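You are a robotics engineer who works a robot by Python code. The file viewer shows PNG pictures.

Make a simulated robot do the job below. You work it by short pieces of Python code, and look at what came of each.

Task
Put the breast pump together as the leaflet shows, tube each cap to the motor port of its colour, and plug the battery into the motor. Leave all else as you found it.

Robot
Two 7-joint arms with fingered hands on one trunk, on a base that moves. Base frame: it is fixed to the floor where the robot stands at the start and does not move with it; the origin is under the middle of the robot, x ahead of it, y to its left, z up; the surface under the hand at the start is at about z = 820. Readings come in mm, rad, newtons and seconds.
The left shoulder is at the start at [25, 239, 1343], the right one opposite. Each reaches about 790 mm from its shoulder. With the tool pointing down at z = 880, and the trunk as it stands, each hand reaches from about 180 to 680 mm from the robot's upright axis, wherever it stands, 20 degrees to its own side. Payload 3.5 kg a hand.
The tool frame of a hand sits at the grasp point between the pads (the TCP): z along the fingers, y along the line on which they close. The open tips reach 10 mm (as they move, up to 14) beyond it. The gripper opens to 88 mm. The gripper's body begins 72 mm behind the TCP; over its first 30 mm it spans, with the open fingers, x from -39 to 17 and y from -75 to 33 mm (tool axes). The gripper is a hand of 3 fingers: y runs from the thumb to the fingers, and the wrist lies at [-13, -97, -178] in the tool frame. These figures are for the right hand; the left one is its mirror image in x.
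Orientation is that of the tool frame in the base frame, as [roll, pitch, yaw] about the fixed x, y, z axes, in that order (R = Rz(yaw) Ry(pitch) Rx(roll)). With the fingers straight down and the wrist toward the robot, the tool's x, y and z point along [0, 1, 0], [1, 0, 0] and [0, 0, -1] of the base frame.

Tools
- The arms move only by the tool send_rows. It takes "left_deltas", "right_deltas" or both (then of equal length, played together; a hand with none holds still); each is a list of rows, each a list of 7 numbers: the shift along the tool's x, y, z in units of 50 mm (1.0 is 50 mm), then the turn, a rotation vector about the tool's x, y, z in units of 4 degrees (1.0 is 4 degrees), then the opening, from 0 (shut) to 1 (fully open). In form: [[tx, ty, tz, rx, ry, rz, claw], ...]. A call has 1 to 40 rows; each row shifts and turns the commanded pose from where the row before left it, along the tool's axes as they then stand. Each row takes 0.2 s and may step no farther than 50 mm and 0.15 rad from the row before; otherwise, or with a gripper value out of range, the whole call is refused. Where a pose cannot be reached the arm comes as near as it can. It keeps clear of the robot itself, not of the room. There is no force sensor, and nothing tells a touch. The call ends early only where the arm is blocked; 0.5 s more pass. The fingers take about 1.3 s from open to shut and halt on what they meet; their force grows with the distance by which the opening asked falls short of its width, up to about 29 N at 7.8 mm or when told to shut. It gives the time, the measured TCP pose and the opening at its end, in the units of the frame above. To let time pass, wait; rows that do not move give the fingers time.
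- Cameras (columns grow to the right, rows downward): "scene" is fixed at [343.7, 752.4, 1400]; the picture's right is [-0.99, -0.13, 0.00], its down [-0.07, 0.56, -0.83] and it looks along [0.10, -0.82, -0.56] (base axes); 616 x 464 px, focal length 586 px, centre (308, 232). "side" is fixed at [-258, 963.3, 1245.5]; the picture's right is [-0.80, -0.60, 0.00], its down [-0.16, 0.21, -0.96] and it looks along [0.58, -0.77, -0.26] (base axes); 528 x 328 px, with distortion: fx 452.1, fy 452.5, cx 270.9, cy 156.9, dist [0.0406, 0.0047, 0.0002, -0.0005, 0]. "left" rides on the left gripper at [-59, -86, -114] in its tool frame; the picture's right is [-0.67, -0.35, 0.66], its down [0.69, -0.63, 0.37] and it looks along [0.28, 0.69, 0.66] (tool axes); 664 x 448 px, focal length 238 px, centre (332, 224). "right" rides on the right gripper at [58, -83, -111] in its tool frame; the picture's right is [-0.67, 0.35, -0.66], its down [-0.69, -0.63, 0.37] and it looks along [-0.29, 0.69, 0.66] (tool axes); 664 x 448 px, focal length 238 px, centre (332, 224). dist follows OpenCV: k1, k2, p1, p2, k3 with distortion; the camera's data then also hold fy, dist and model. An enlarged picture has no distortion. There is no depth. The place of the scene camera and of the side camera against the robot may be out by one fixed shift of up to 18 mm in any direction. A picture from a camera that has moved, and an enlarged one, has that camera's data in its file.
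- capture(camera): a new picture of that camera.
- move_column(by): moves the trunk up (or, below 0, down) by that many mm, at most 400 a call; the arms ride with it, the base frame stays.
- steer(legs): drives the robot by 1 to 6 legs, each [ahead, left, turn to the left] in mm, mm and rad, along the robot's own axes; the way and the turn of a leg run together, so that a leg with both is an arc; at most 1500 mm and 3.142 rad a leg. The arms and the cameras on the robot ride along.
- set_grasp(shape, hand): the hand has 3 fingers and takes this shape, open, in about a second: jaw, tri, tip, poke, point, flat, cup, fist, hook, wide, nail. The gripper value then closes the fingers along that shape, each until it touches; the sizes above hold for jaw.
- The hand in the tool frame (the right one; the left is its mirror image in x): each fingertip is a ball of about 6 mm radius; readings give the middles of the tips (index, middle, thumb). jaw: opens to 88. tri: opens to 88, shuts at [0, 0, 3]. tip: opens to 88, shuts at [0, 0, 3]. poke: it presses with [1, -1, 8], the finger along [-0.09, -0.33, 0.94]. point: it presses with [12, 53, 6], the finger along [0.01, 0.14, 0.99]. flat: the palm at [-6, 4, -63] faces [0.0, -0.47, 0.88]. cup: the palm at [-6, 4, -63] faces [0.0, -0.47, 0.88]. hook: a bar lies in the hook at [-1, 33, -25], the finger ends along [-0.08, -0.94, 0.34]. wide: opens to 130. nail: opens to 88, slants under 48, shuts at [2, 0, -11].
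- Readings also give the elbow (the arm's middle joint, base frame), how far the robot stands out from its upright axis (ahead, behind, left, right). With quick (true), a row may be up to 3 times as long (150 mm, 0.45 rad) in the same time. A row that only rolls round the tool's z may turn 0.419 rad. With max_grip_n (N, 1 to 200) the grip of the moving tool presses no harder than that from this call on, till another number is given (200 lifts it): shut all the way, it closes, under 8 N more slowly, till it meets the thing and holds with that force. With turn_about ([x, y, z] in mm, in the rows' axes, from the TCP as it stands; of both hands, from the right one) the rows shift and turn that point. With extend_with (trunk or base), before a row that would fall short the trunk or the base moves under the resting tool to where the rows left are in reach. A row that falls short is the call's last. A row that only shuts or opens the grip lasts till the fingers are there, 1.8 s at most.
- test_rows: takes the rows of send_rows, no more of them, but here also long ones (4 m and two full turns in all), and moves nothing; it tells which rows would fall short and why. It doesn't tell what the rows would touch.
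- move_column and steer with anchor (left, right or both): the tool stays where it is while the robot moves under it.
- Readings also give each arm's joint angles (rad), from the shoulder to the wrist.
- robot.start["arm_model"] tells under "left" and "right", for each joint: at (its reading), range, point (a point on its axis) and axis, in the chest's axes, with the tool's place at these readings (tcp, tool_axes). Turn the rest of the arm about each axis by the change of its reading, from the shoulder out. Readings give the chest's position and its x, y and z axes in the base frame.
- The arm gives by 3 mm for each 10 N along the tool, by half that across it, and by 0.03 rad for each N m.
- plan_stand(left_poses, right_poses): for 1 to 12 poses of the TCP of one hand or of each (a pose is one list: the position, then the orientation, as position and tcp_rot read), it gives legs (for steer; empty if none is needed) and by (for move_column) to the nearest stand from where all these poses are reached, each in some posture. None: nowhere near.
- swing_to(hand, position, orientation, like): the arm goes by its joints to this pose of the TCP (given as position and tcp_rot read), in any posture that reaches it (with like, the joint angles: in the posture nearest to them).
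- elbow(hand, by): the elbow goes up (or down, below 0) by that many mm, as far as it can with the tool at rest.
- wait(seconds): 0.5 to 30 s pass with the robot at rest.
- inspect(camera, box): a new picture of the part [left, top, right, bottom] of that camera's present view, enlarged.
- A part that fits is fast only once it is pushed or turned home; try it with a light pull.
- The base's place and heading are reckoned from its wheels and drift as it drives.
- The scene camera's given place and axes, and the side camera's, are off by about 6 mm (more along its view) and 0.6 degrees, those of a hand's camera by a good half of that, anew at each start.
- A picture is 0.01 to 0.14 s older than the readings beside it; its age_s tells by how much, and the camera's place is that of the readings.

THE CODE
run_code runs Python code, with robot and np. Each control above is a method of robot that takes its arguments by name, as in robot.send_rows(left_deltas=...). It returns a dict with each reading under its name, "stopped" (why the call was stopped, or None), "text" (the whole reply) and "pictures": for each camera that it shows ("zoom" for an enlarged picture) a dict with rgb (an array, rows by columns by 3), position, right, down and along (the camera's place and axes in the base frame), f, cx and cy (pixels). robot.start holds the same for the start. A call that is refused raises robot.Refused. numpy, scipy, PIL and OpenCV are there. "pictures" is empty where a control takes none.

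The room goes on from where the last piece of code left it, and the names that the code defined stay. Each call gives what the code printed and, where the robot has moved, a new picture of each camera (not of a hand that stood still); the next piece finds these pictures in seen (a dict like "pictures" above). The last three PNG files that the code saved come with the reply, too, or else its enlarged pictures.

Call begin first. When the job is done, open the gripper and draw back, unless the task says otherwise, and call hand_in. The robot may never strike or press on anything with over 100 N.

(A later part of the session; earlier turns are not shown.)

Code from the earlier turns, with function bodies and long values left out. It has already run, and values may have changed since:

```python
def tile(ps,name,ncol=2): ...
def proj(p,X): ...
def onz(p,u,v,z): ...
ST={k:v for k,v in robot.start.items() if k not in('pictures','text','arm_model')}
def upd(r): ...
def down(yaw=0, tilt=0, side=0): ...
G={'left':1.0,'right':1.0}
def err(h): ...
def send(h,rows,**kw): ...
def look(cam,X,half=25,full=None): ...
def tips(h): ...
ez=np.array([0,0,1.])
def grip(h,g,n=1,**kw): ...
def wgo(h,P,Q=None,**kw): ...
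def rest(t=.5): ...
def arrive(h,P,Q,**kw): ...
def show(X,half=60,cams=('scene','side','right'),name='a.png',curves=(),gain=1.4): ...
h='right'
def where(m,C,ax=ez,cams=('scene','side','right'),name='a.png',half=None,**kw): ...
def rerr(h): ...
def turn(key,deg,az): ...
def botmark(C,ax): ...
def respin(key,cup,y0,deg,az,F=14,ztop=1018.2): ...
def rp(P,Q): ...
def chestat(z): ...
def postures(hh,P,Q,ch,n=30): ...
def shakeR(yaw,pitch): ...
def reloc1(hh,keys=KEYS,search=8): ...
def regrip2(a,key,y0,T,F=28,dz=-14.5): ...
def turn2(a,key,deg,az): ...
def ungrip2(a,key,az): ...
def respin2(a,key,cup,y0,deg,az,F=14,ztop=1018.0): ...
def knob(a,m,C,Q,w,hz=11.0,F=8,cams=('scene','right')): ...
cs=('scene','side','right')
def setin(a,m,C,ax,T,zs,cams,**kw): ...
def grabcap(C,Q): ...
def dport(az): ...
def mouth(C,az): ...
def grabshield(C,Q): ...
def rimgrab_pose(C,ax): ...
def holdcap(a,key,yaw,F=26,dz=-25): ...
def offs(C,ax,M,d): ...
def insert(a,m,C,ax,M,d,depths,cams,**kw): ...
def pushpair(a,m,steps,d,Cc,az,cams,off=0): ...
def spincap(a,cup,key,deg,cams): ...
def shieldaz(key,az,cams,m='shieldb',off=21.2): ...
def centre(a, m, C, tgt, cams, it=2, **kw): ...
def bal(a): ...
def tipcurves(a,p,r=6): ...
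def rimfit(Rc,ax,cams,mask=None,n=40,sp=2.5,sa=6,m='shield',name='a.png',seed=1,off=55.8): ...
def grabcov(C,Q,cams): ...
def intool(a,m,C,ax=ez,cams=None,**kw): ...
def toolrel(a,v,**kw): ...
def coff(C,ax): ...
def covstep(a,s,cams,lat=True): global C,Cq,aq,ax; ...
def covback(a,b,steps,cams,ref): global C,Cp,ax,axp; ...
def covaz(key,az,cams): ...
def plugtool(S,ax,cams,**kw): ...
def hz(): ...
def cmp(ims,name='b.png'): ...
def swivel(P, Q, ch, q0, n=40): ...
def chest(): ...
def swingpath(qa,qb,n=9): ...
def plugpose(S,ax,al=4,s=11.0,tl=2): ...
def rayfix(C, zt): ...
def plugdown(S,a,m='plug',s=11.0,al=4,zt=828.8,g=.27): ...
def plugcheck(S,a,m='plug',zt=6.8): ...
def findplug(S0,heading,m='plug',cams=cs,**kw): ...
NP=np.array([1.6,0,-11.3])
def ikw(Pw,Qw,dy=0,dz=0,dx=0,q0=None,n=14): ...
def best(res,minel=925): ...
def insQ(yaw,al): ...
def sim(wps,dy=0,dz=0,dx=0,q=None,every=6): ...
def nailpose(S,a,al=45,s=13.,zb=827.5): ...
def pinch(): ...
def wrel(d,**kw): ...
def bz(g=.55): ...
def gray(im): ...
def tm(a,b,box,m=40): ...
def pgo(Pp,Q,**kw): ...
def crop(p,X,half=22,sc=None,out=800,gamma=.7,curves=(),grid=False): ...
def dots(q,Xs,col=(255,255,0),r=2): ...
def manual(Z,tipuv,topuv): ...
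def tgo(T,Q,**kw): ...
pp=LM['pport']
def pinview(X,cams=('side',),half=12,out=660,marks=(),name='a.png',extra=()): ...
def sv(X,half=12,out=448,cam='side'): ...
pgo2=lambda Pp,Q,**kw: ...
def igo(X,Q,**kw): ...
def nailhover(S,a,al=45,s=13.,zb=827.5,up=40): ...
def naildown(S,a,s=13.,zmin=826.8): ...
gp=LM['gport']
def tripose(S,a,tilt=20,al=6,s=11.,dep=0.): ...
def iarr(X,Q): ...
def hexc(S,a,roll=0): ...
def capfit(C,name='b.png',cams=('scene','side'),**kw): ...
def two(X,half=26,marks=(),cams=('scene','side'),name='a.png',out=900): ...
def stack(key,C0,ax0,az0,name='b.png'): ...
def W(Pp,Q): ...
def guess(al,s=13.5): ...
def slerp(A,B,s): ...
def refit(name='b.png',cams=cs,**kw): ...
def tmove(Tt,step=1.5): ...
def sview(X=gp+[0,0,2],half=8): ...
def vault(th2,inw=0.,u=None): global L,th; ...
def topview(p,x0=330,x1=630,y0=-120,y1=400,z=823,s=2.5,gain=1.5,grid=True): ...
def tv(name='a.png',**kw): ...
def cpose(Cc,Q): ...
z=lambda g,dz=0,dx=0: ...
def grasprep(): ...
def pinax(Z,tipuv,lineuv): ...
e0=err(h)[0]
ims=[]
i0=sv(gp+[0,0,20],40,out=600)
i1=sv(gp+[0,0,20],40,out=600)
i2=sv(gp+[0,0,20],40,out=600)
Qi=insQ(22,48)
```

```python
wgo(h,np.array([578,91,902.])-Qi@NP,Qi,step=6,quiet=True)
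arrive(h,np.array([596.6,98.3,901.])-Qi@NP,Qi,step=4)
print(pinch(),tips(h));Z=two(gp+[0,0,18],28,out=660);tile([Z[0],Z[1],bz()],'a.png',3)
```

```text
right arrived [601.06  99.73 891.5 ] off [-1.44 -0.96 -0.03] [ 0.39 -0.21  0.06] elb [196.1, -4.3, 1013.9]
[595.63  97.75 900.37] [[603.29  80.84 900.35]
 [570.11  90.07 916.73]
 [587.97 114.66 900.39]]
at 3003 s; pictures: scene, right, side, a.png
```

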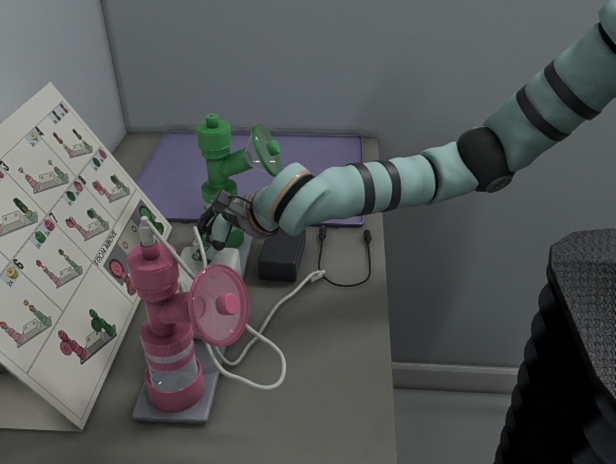

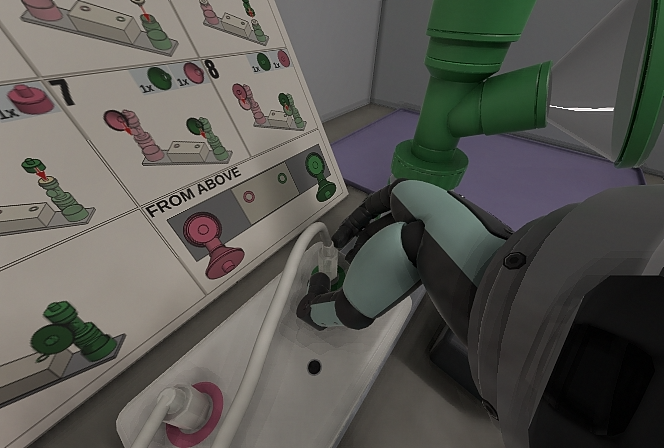

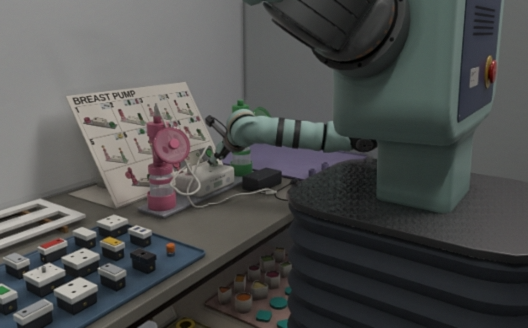

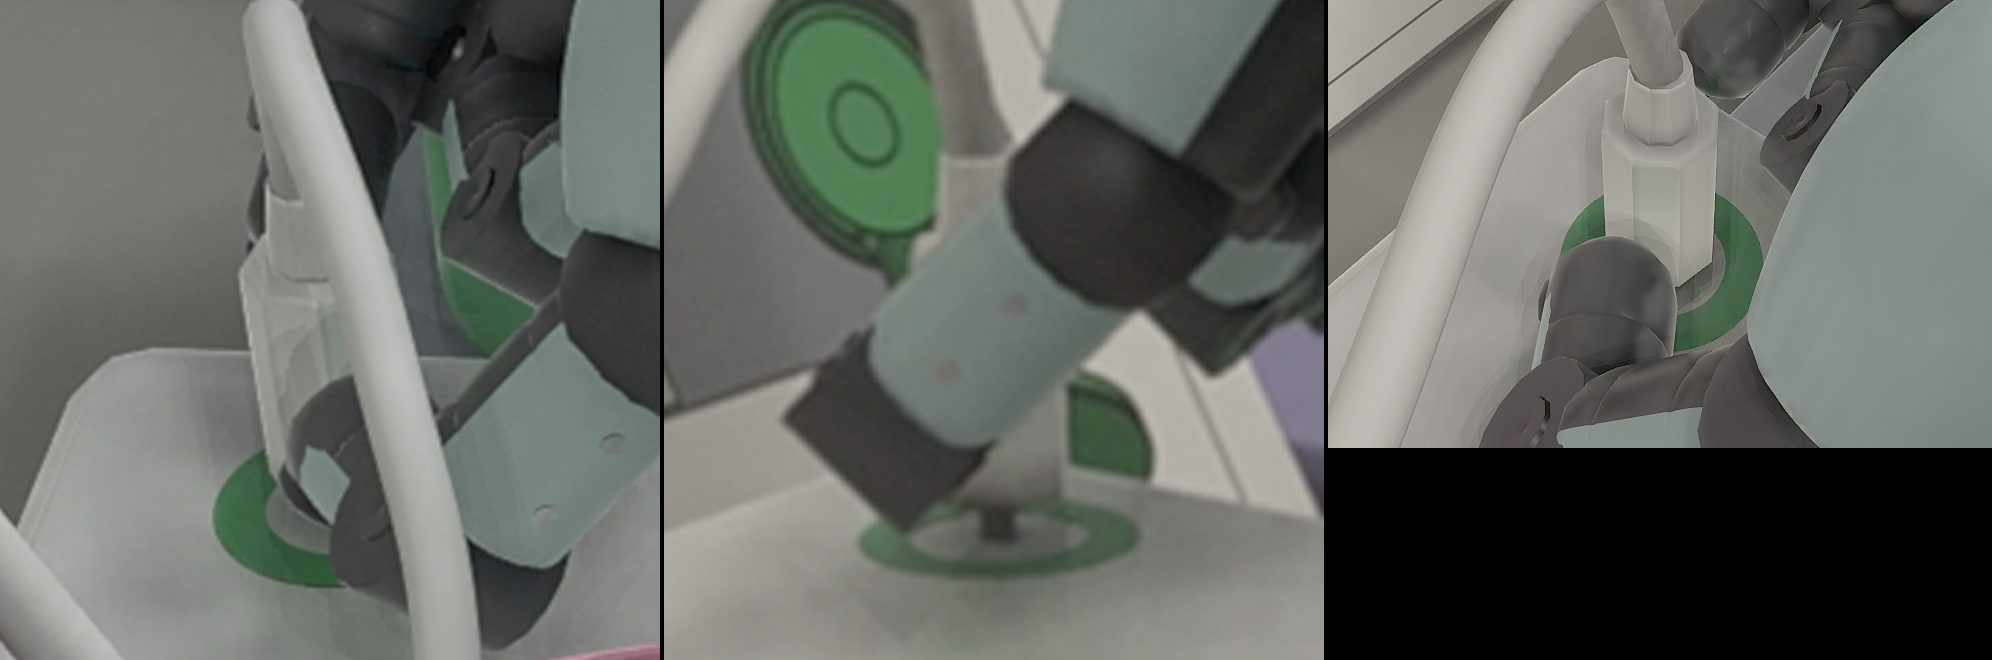

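```python
send(h,[[0,0,0,0,0,0,g] for g in (.2,.14,.08)],max_grip_n=6);grip(h,0,2,max_grip_n=18);rest()
e0=err(h)[0];ims=[sv(gp+[0,0,10],16,out=480)]
for i in range(7):
    wrel([0,0,-1.4],step=2);d=err(h)[0]-e0;print(i,d,ST['right_width'],pinch());ims.append(sv(gp+[0,0,10],16,out=480))
    if d[2]>5.8 or pinch()[2]<893.5: break
tile(ims,'a.png',4)
```

```text
right width 9.1 [[1.9, 9.9, -12.0], [-6.8, -2.2, -49.6], [2.1, -11.4, -11.4]]
0 [-0.1 -0.1  1.3] 9.1 [594.95  96.59 901.89]
1 [-0.2  0.   2.6] 9.2 [595.59  96.85 901.93]
2 [0.1 0.6 3.3] 9.4 [595.88  97.66 901.83]
3 [0.1 2.6 2.1] 8.3 [597.22  99.43 899.  ]
4 [-0.3  2.6  2. ] 8.5 [596.32  99.11 897.99]
5 [0.1 1.7 4.3] 8.4 [596.71  98.22 898.88]
6 [-0.9  1.1  4.4] 8.5 [595.97  98.43 898.28]
at 3015 s; pictures: scene, right, side, a.png
```

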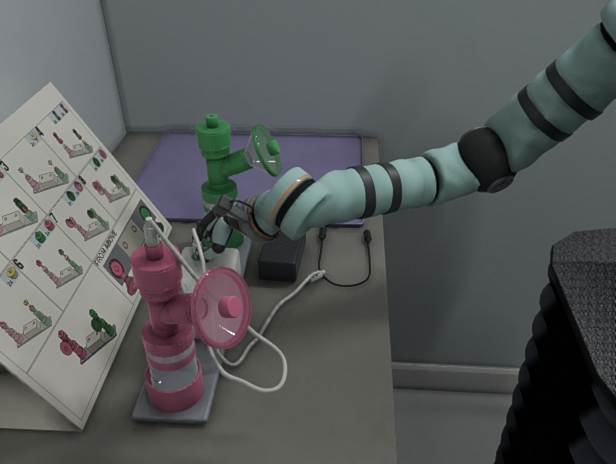

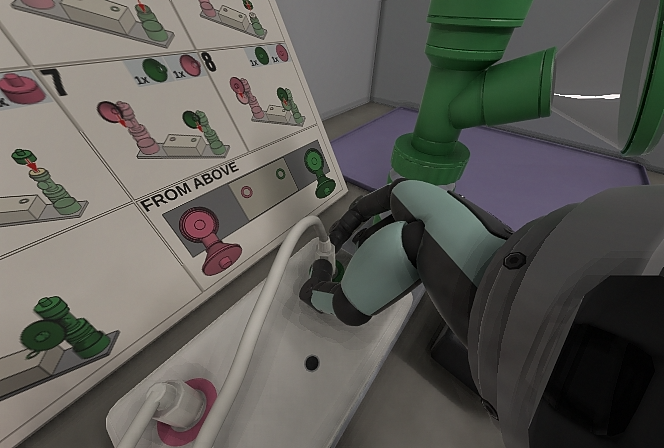

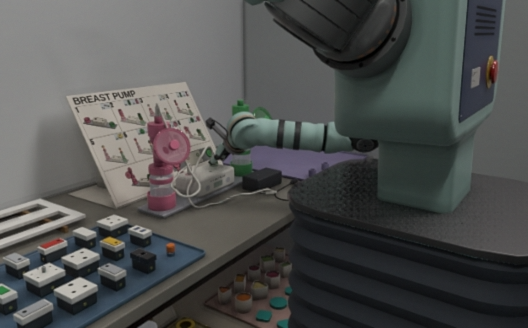

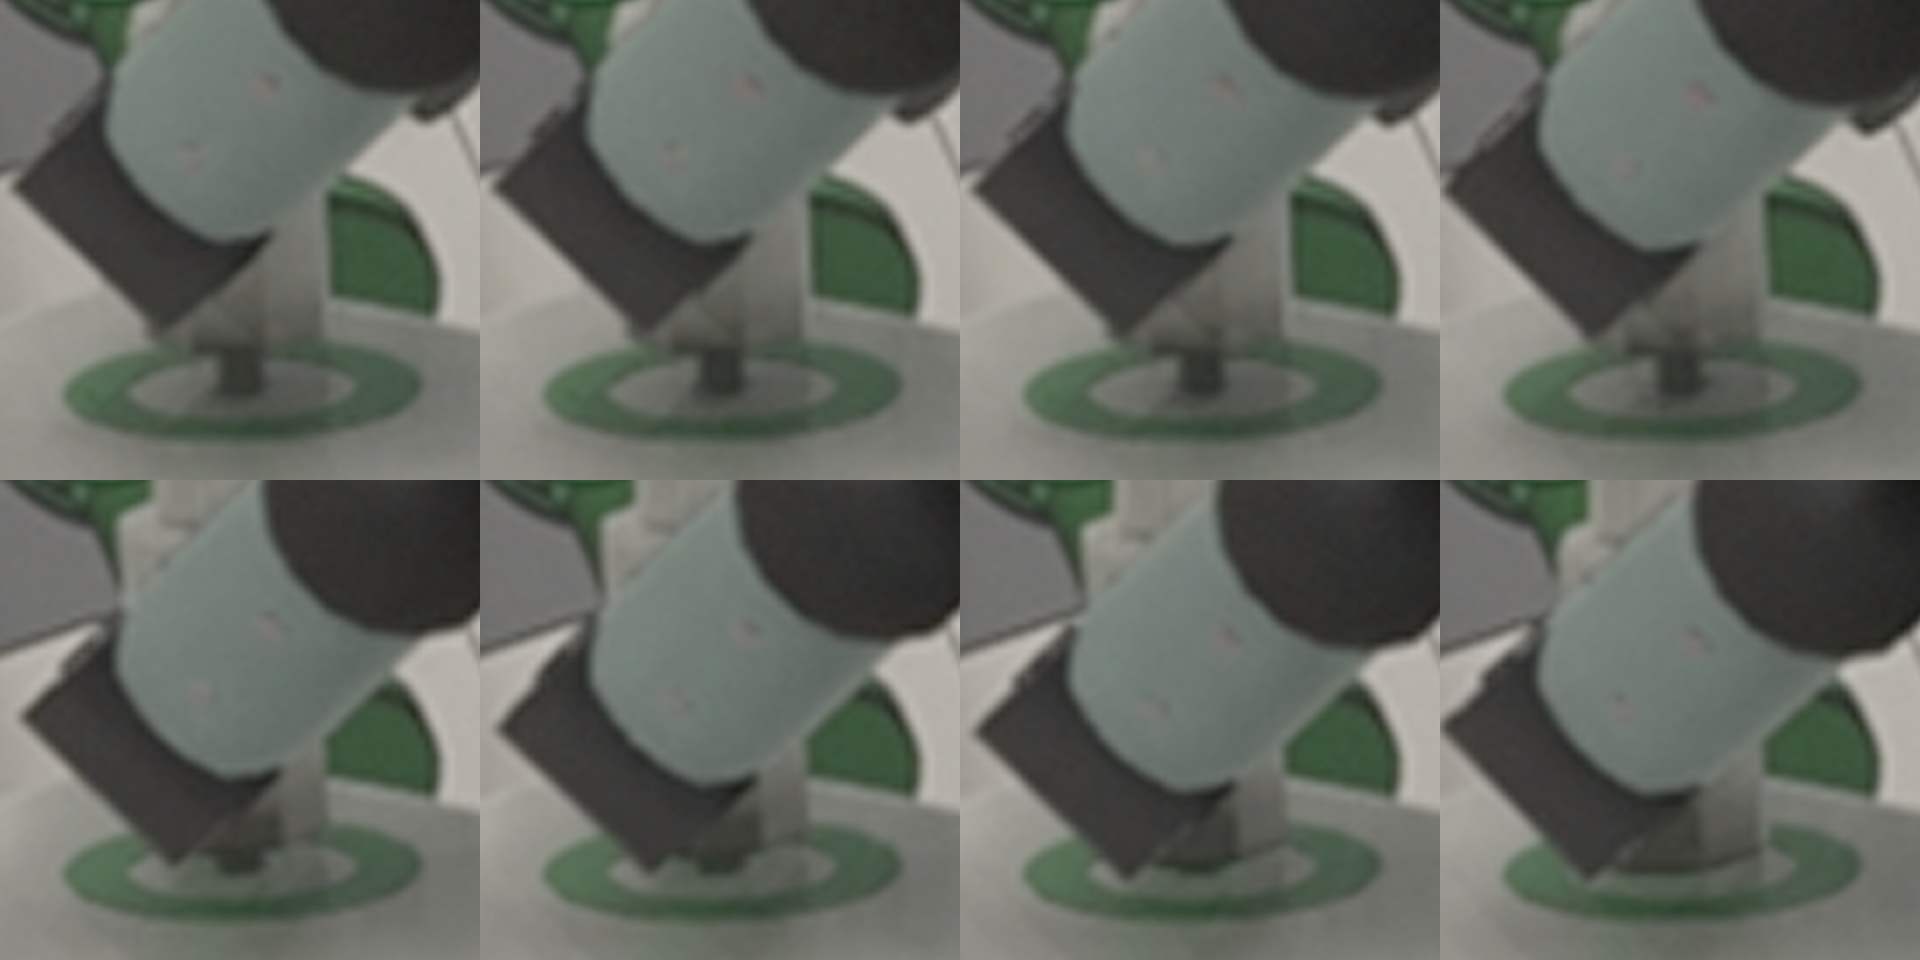

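```python
ims=[]
for i in range(4):
    wrel([0,0,-1.2],step=2);d=err(h)[0]-e0;print(i,d,ST['right_width'],pinch());ims.append(sv(gp+[0,0,10],16,out=480))
    if d[2]>7 or pinch()[2]<893.5: break
tile(ims,'a.png',4)
```

```text
0 [0.4 1.2 3.8] 8.9 [597.24  98.52 896.46]
1 [0.3 0.6 4.9] 9.0 [597.14  97.92 896.36]
2 [0.2 0.6 5.8] 9.3 [597.23  98.31 896.69]
3 [-0.2  1.2  6.5] 9.6 [596.81  98.9  896.19]
at 3019 s; pictures: scene, side, a.png
```

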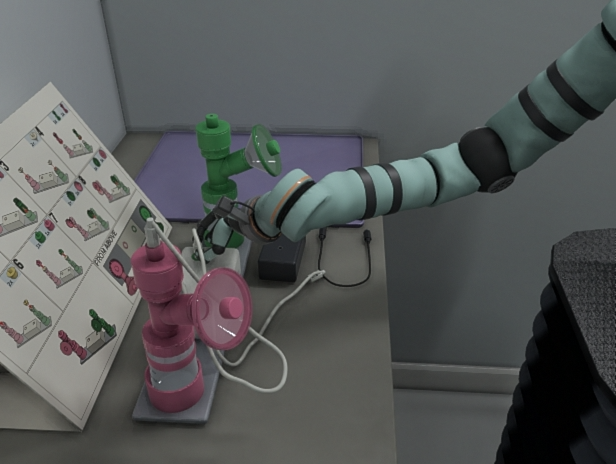

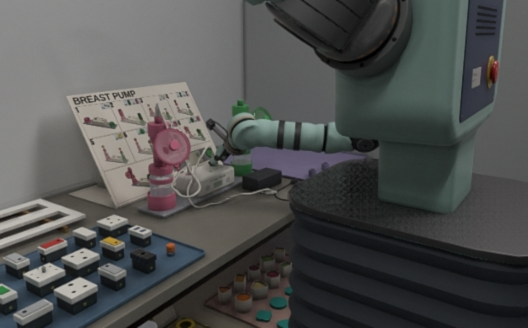

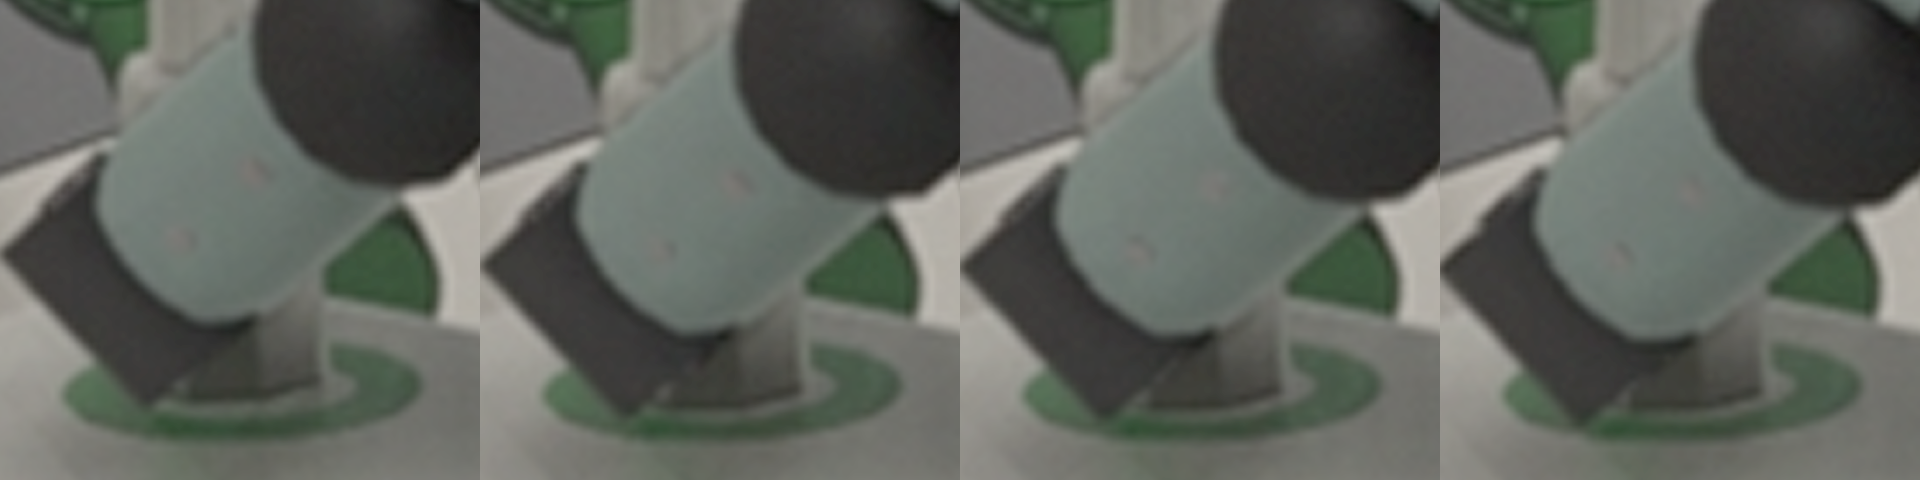

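```python
wrel([0,0,5.5],step=2)
send(h,[[0,0,0,0,0,0,g] for g in (.04,.1,.17,.24,.28,.28)]);G[h]=.28;rest()
wgo(h,np.array([565,86,905.])-Qi@NP,Qi,step=6,quiet=True)
wgo(h,np.array([520,85,935.])-Qi@NP,Qi,step=10,quiet=True);rest()
C,ax=where('plug',gp,-ez,cams=cs,half=24,n=24,sp=1,sa=2,ranges=(3,2,1.3,1,.6),name='b.png')
C,ax=where('plug',pp,-ez,cams=('side','right'),half=24,n=24,sp=1,sa=2,ranges=(3,2,1.3,1,.6),name='c.png')
tv()
```

```text
plug score 95/247 C [597.32  98.39 880.56] ax [ -2.11   0.48 -87.84]
plug score 58/161 C [591.45 193.9  881.2 ] ax [  0.51   0.87 -88.99]
at 3026 s; pictures: scene, right, side, b.png, c.png, a.png
```

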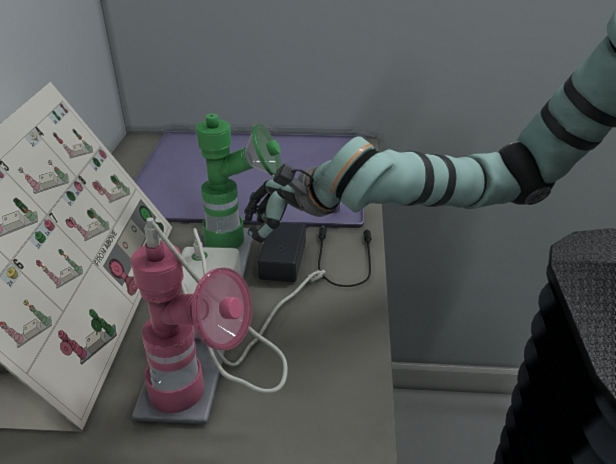

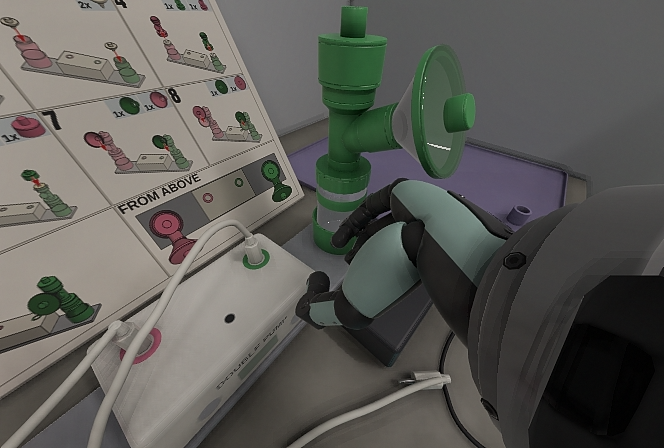

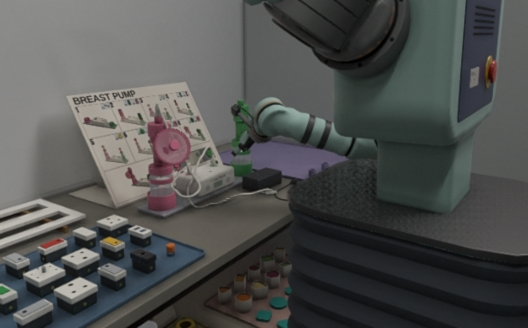

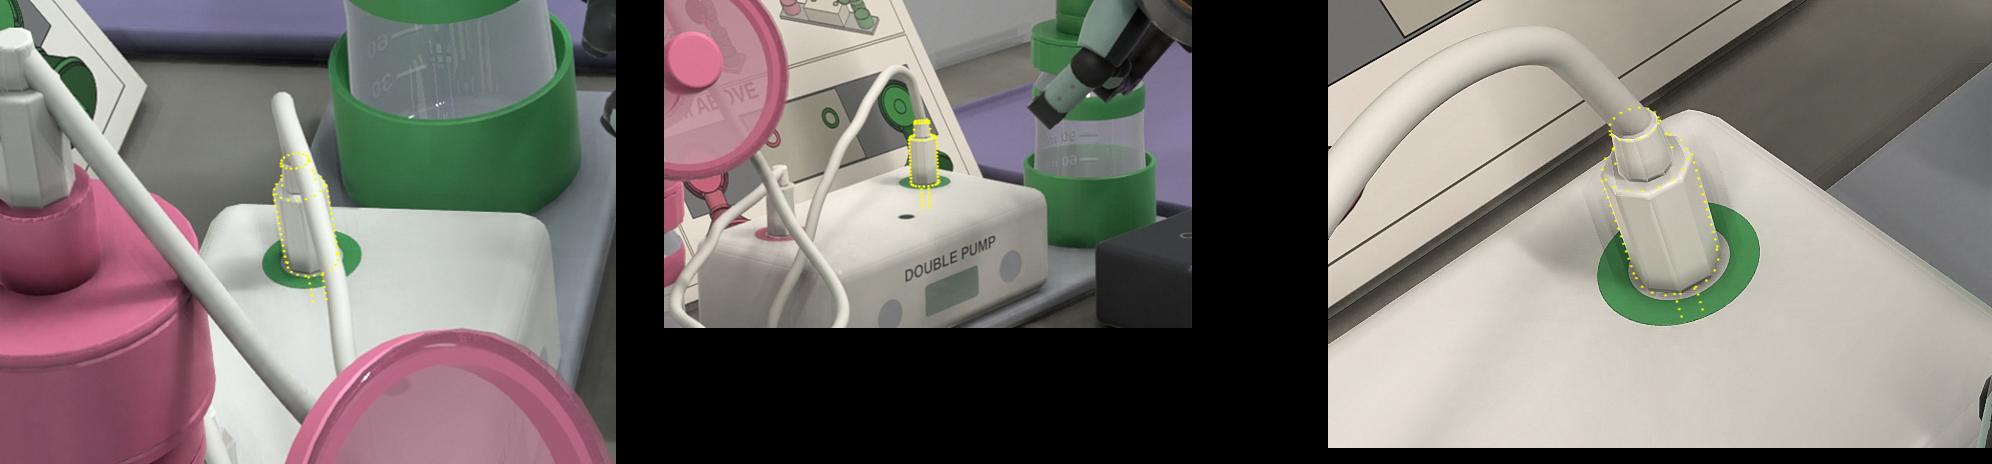

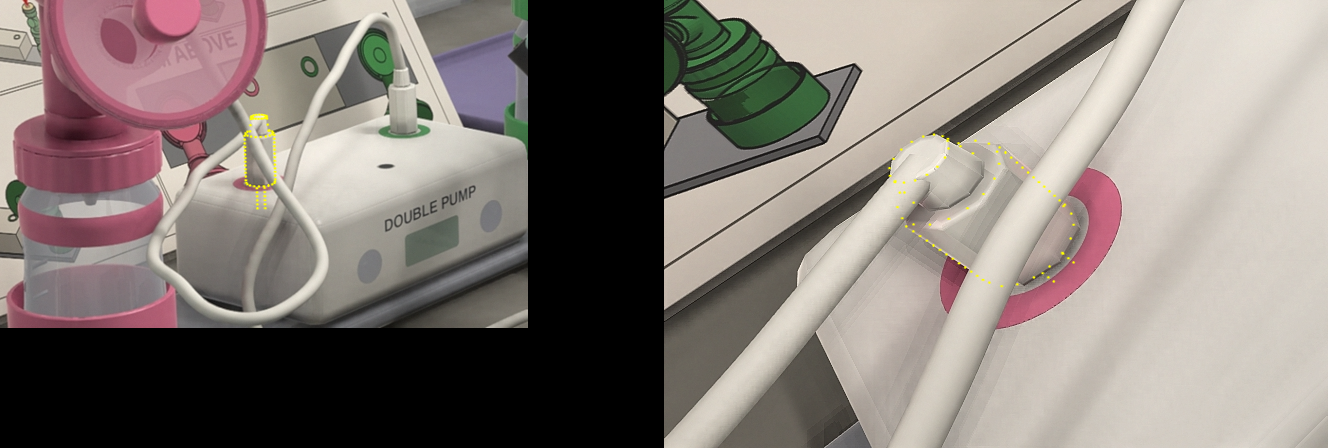

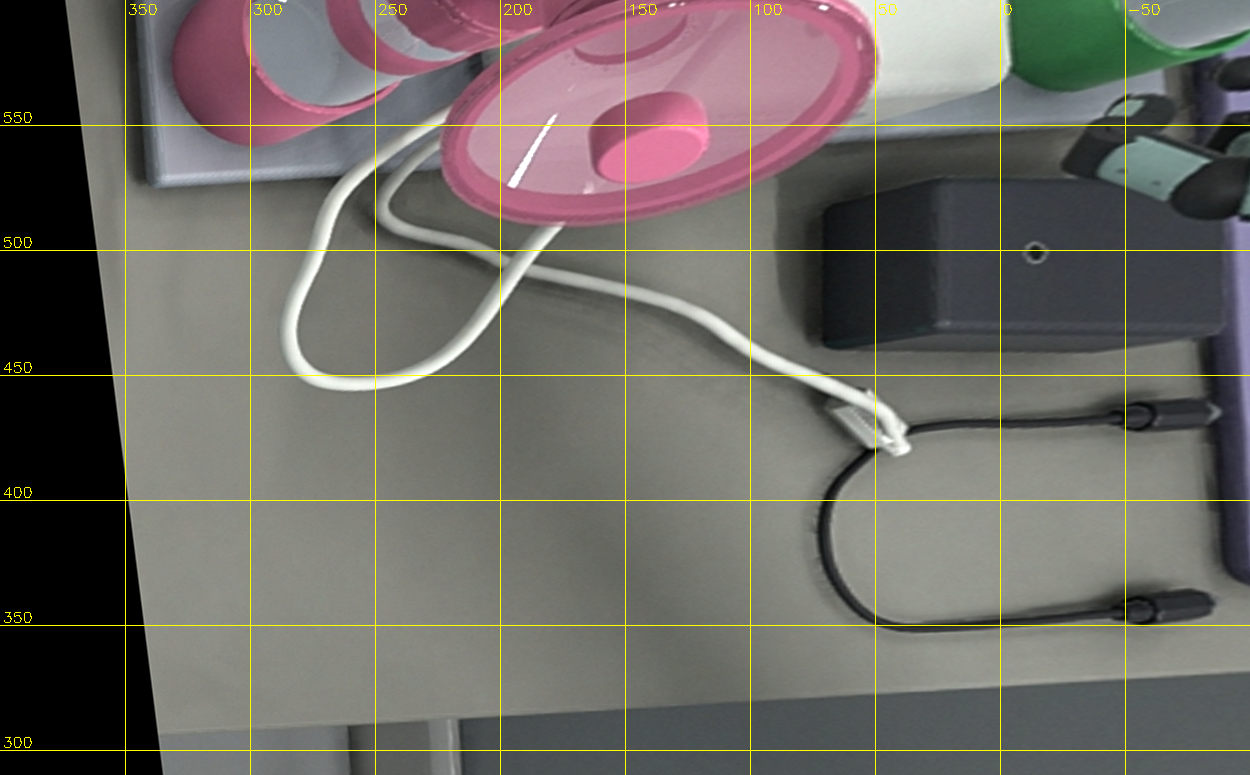

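```python
X=np.array([450,100,828.])
Z=[crop(look(c,X,80),X,80,out=660,gamma=.75) for c in cs if look(c,X,80) is not None];tile(Z,'a.png',3)
```

```text
at 3026 s; pictures: a.png
```

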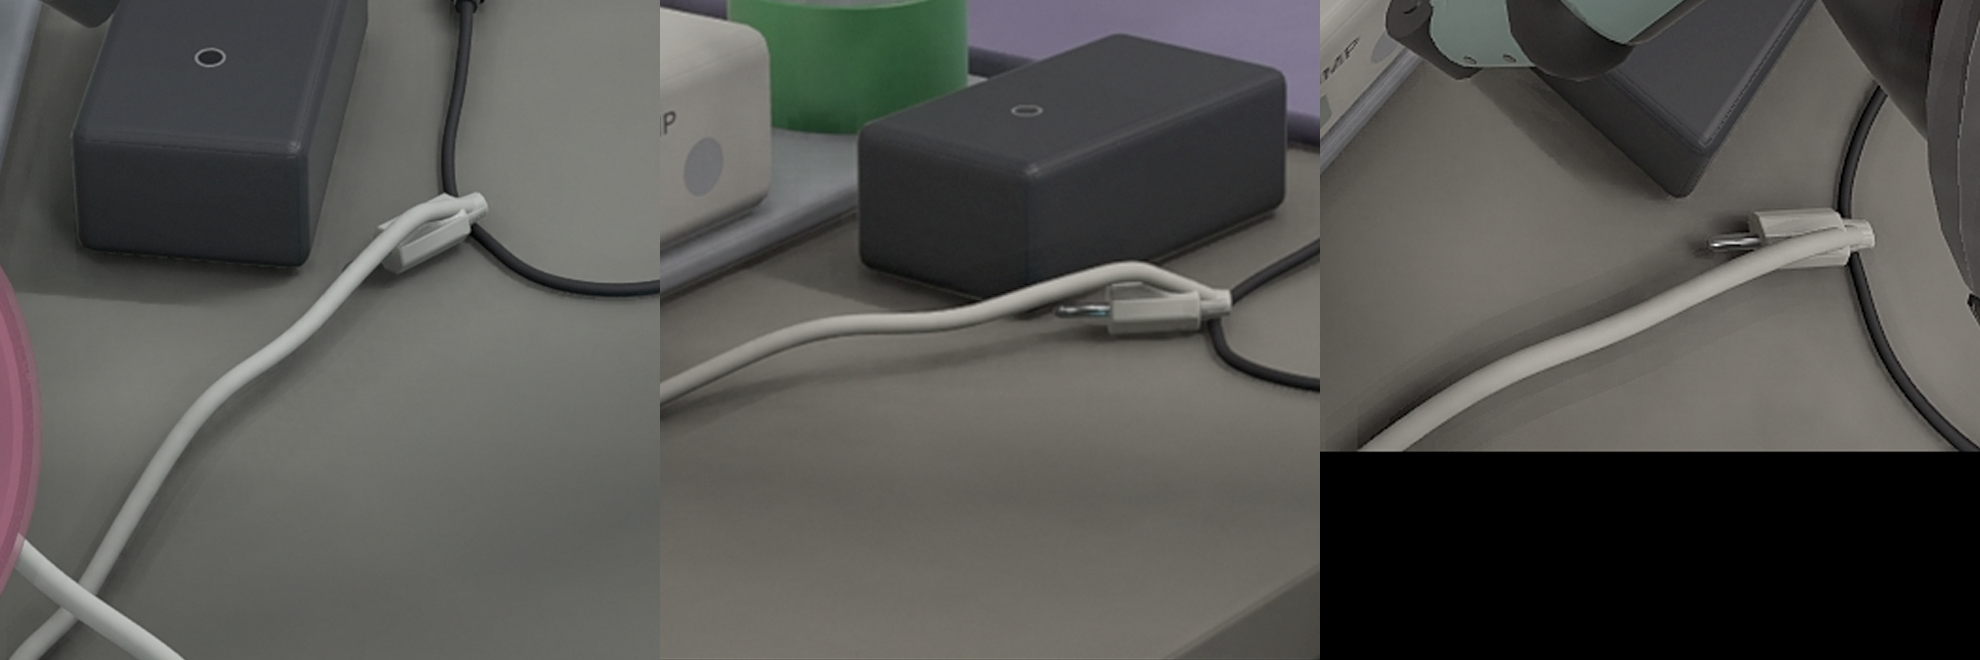

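```python
def curve3(qa,pa,qb,pb,zr=(815,1100)):
    sp=np.concatenate([np.linspace(a_,b_,25) for a_,b_ in zip(np.array(pb,float),np.array(pb,float)[1:])]);out=[]
    for u,v in pa:
        P=np.array([onz(qa,u,v,z) for z in np.arange(*zr,.25)]);uv=proj(qb,P);D=np.linalg.norm(uv[:,None]-sp[None],axis=2).min(1);i=D.argmin();print(P[i].round(1),D[i].round(1));out.append(P[i])
    return np.array(out)
pa=[(400,228),(360,272),(300,335),(225,385),(180,435),(130,515),(95,580)]
pb=np.array([(1205,295),(1130,270),(1050,290),(960,318),(850,326),(780,342),(700,378),(660,395)])-[660,0]
c1=curve3(Z[0],pa,Z[1],pb,(815,860))
pc_=np.array([(1850,237),(1790,248),(1700,283),(1620,325),(1520,362),(1440,402),(1365,448)])-[1320,0]
c2=curve3(Z[0],pa,Z[2],pc_,(815,860))
```

```text
[436.7  69.3 836.5] 0.8
[444.6  85.4 834.8] 1.7
[456.2 107.1 831.8] 1.0
[471.  127.8 832.2] 0.9
[478.7 145.2 831.2] 0.2
[486.5 167.9 826.2] 0.6
[492.  182.7 819.5] 41.1
[436.6  70.2 837.2] 1.2
[444.9  83.3 833. ] 1.4
[456.5 105.6 830.5] 0.4
[470.6 129.7 834. ] 0.9
[478.6 145.8 831.8] 0.2
[488.1 160.8 819.5] 10.7
[493.1 178.2 815. ] 98.0
at 3026 s; pictures: none, as the robot has not moved
```

```python
Qt=down(-25,0,0);Xt=np.array([474,136,831.0])
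wgo(h,[470,120,925],down(-35,0,15),step=12,astep=4,quiet=True)
upd(robot.set_grasp(shape='tri',hand=h));G[h]=1.0;grip(h,.25,1)
wgo(h,Xt+[0,0,45],Qt,step=10,astep=4,quiet=True);arrive(h,Xt+[0,0,12],Qt,step=8)
wrel([0,0,-10],step=3);print(tips(h))
show(Xt,30,gain=1.7)
```

```text
right width 21.0 [[8.5, 16.1, 2.5], [-8.5, 16.7, 3.6], [-0.8, -14.6, 1.7]]
right arrived [475.38 134.98 842.8 ] off [ 1.38 -1.02 -0.2 ] [-0.35  0.06 -0.16] elb [177.9, -40.6, 1011.4]
[[494.79 136.38 828.98]
 [487.64 121.63 829.87]
 [459.15 143.3  830.77]]
at 3037 s; pictures: scene, right, side, a.png
```

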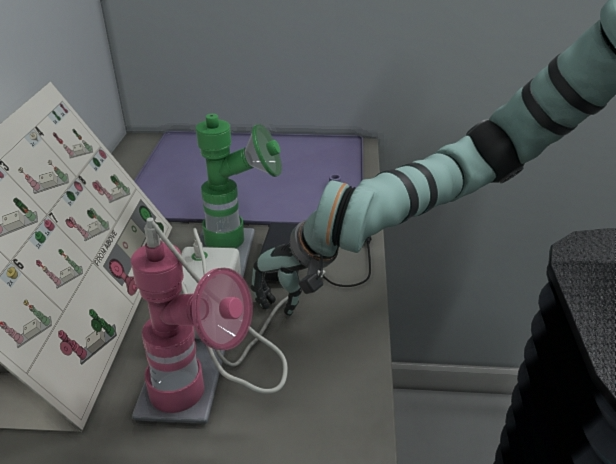

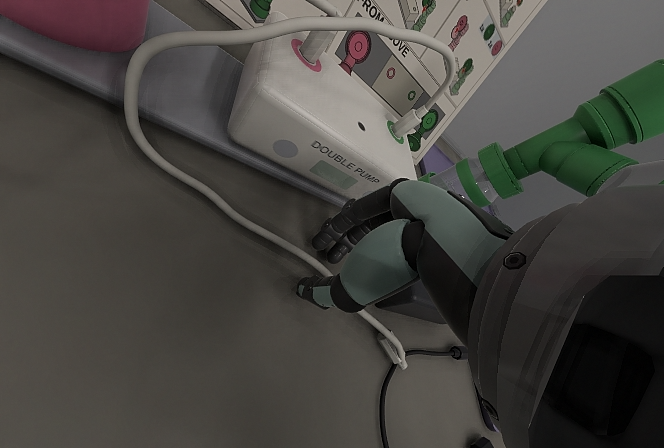

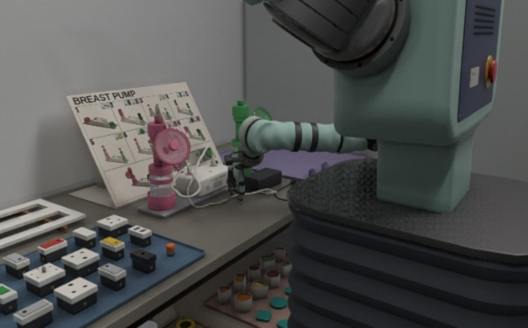

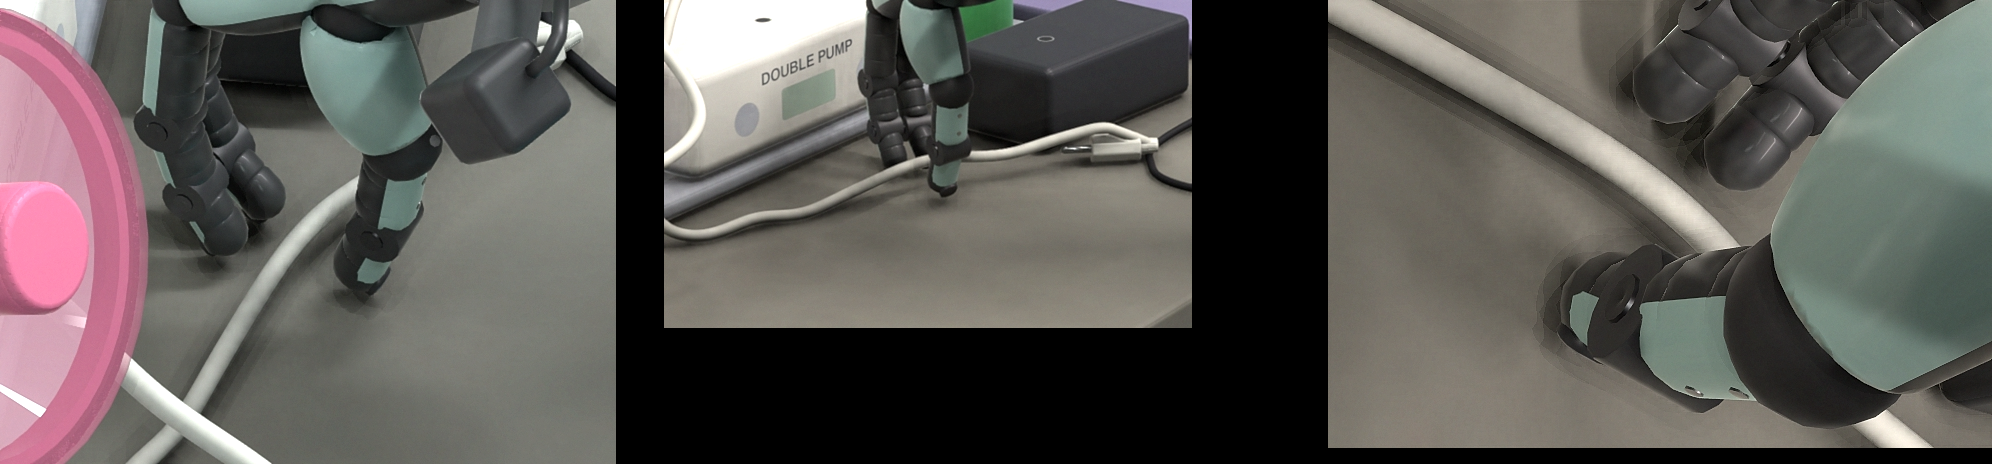

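```python
wrel([0,0,-1],step=2)
send(h,[[0,0,0,0,0,0,g] for g in (.18,.12,.07,.02,.02,.02)],max_grip_n=4);G[h]=.02;rest();print(ST['right_width'],ST['right_fingertips'])
wrel([0,0,22],step=4)
wgo(h,[440,165,858],down(-10,0,0),step=6,astep=3,quiet=True);rest();print(ST['right_width'])
X=np.array([430,110,835.]);show(X,70,gain=1.3)
```

```text
3.1 [[7.2, 5.5, 3.0], [-6.9, 6.8, 3.2], [0.1, -7.2, 1.3]]
2.9
at 3047 s; pictures: scene, right, side, a.png
```

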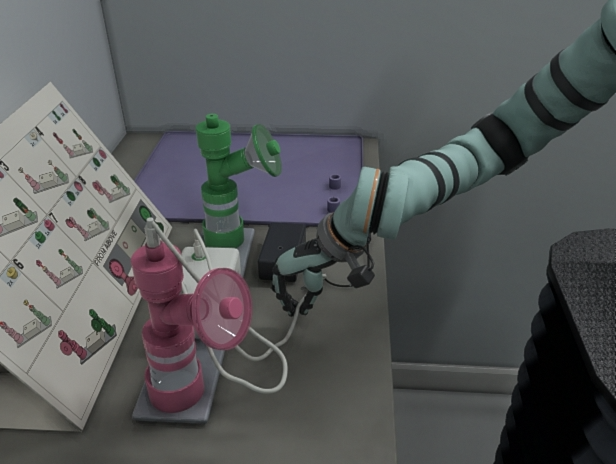

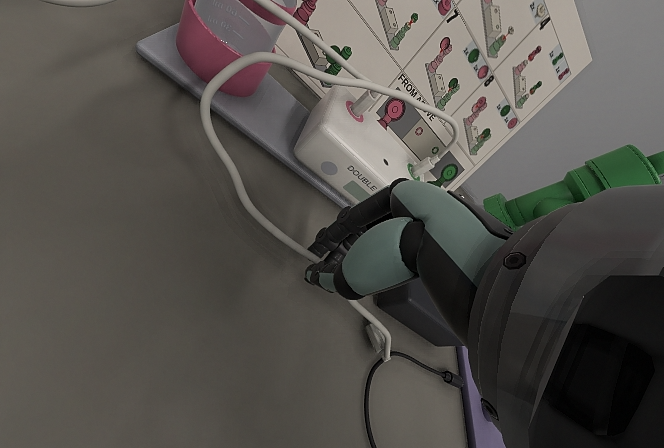

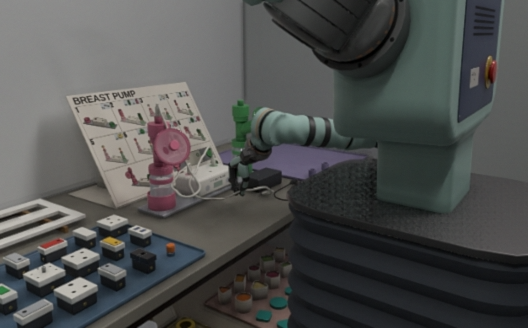

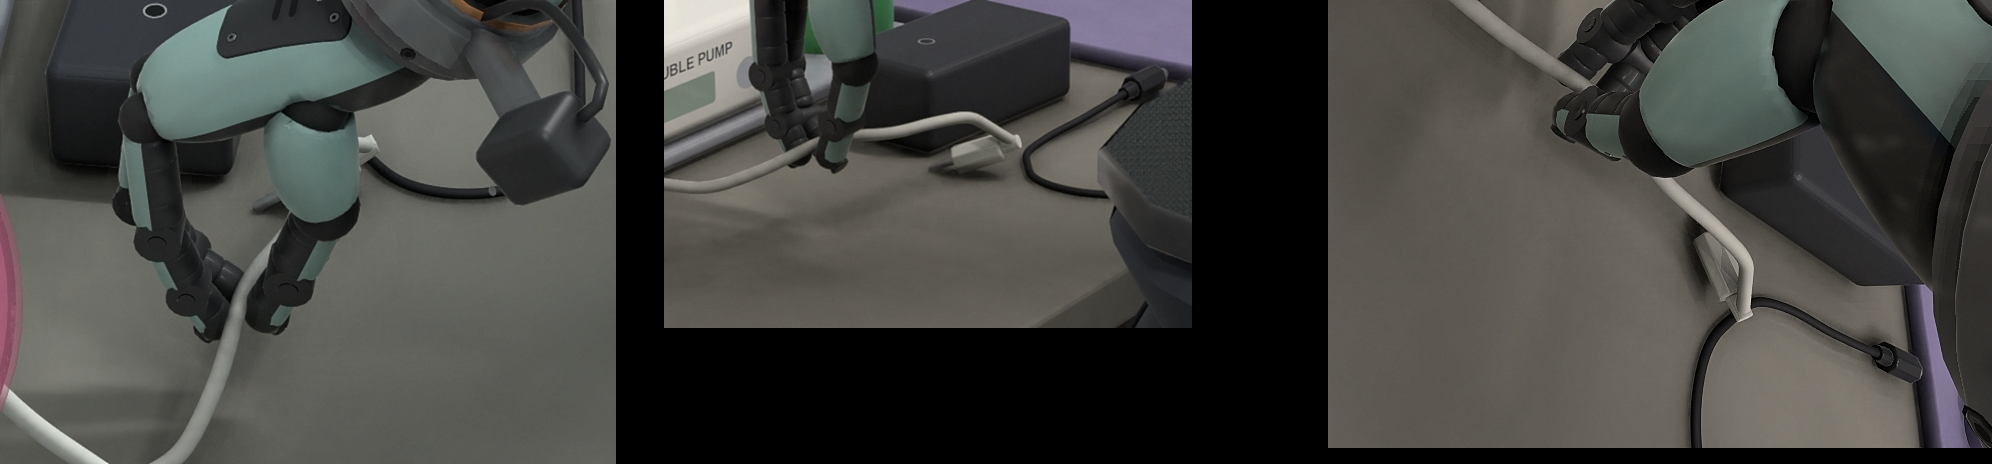

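```python
wgo(h,[432,160,895],down(-5,0,8),step=6,astep=3,quiet=True);rest(1.5);print(ST['right_width'])
X=np.array([430,90,855.]);show(X,60,gain=1.3)
```

```text
2.9
at 3050 s; pictures: scene, right, side, a.png
```

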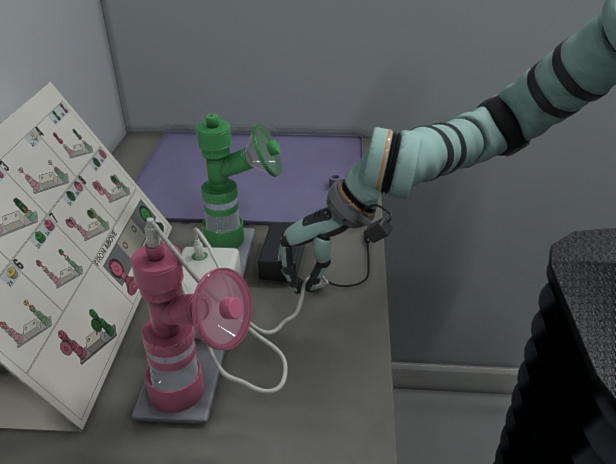

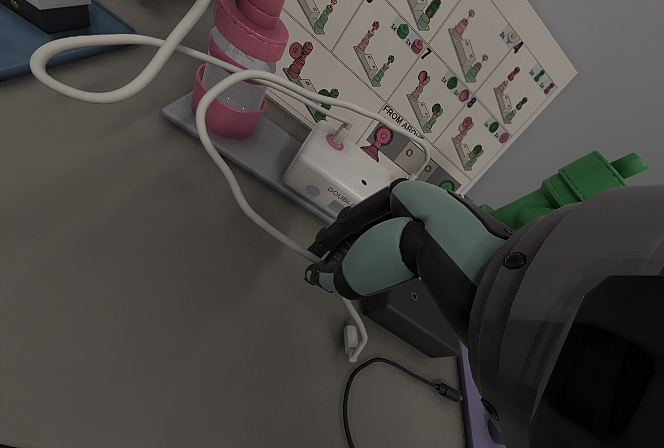

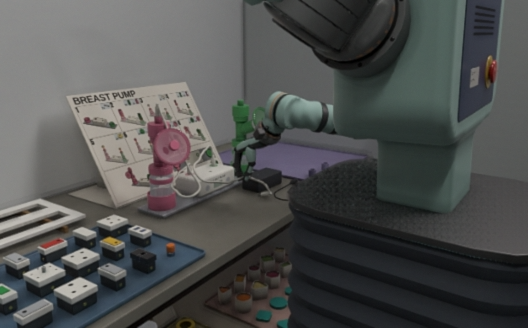

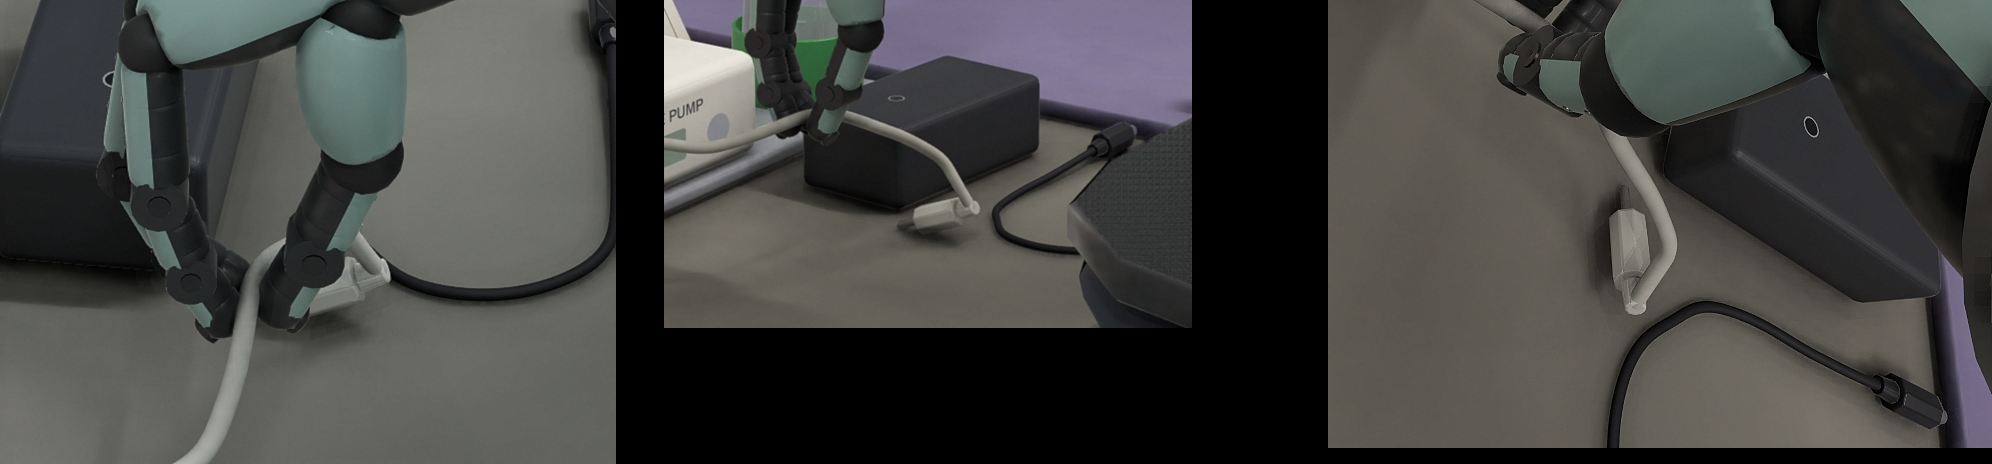

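```python
wgo(h,[430,150,937],down(-5,0,0),step=6,astep=3,quiet=True);rest(2);print(ST['right_width'])
X=np.array([430,90,875.]);show(X,70,gain=1.3)
```

```text
2.9
at 3054 s; pictures: scene, right, side, a.png
```

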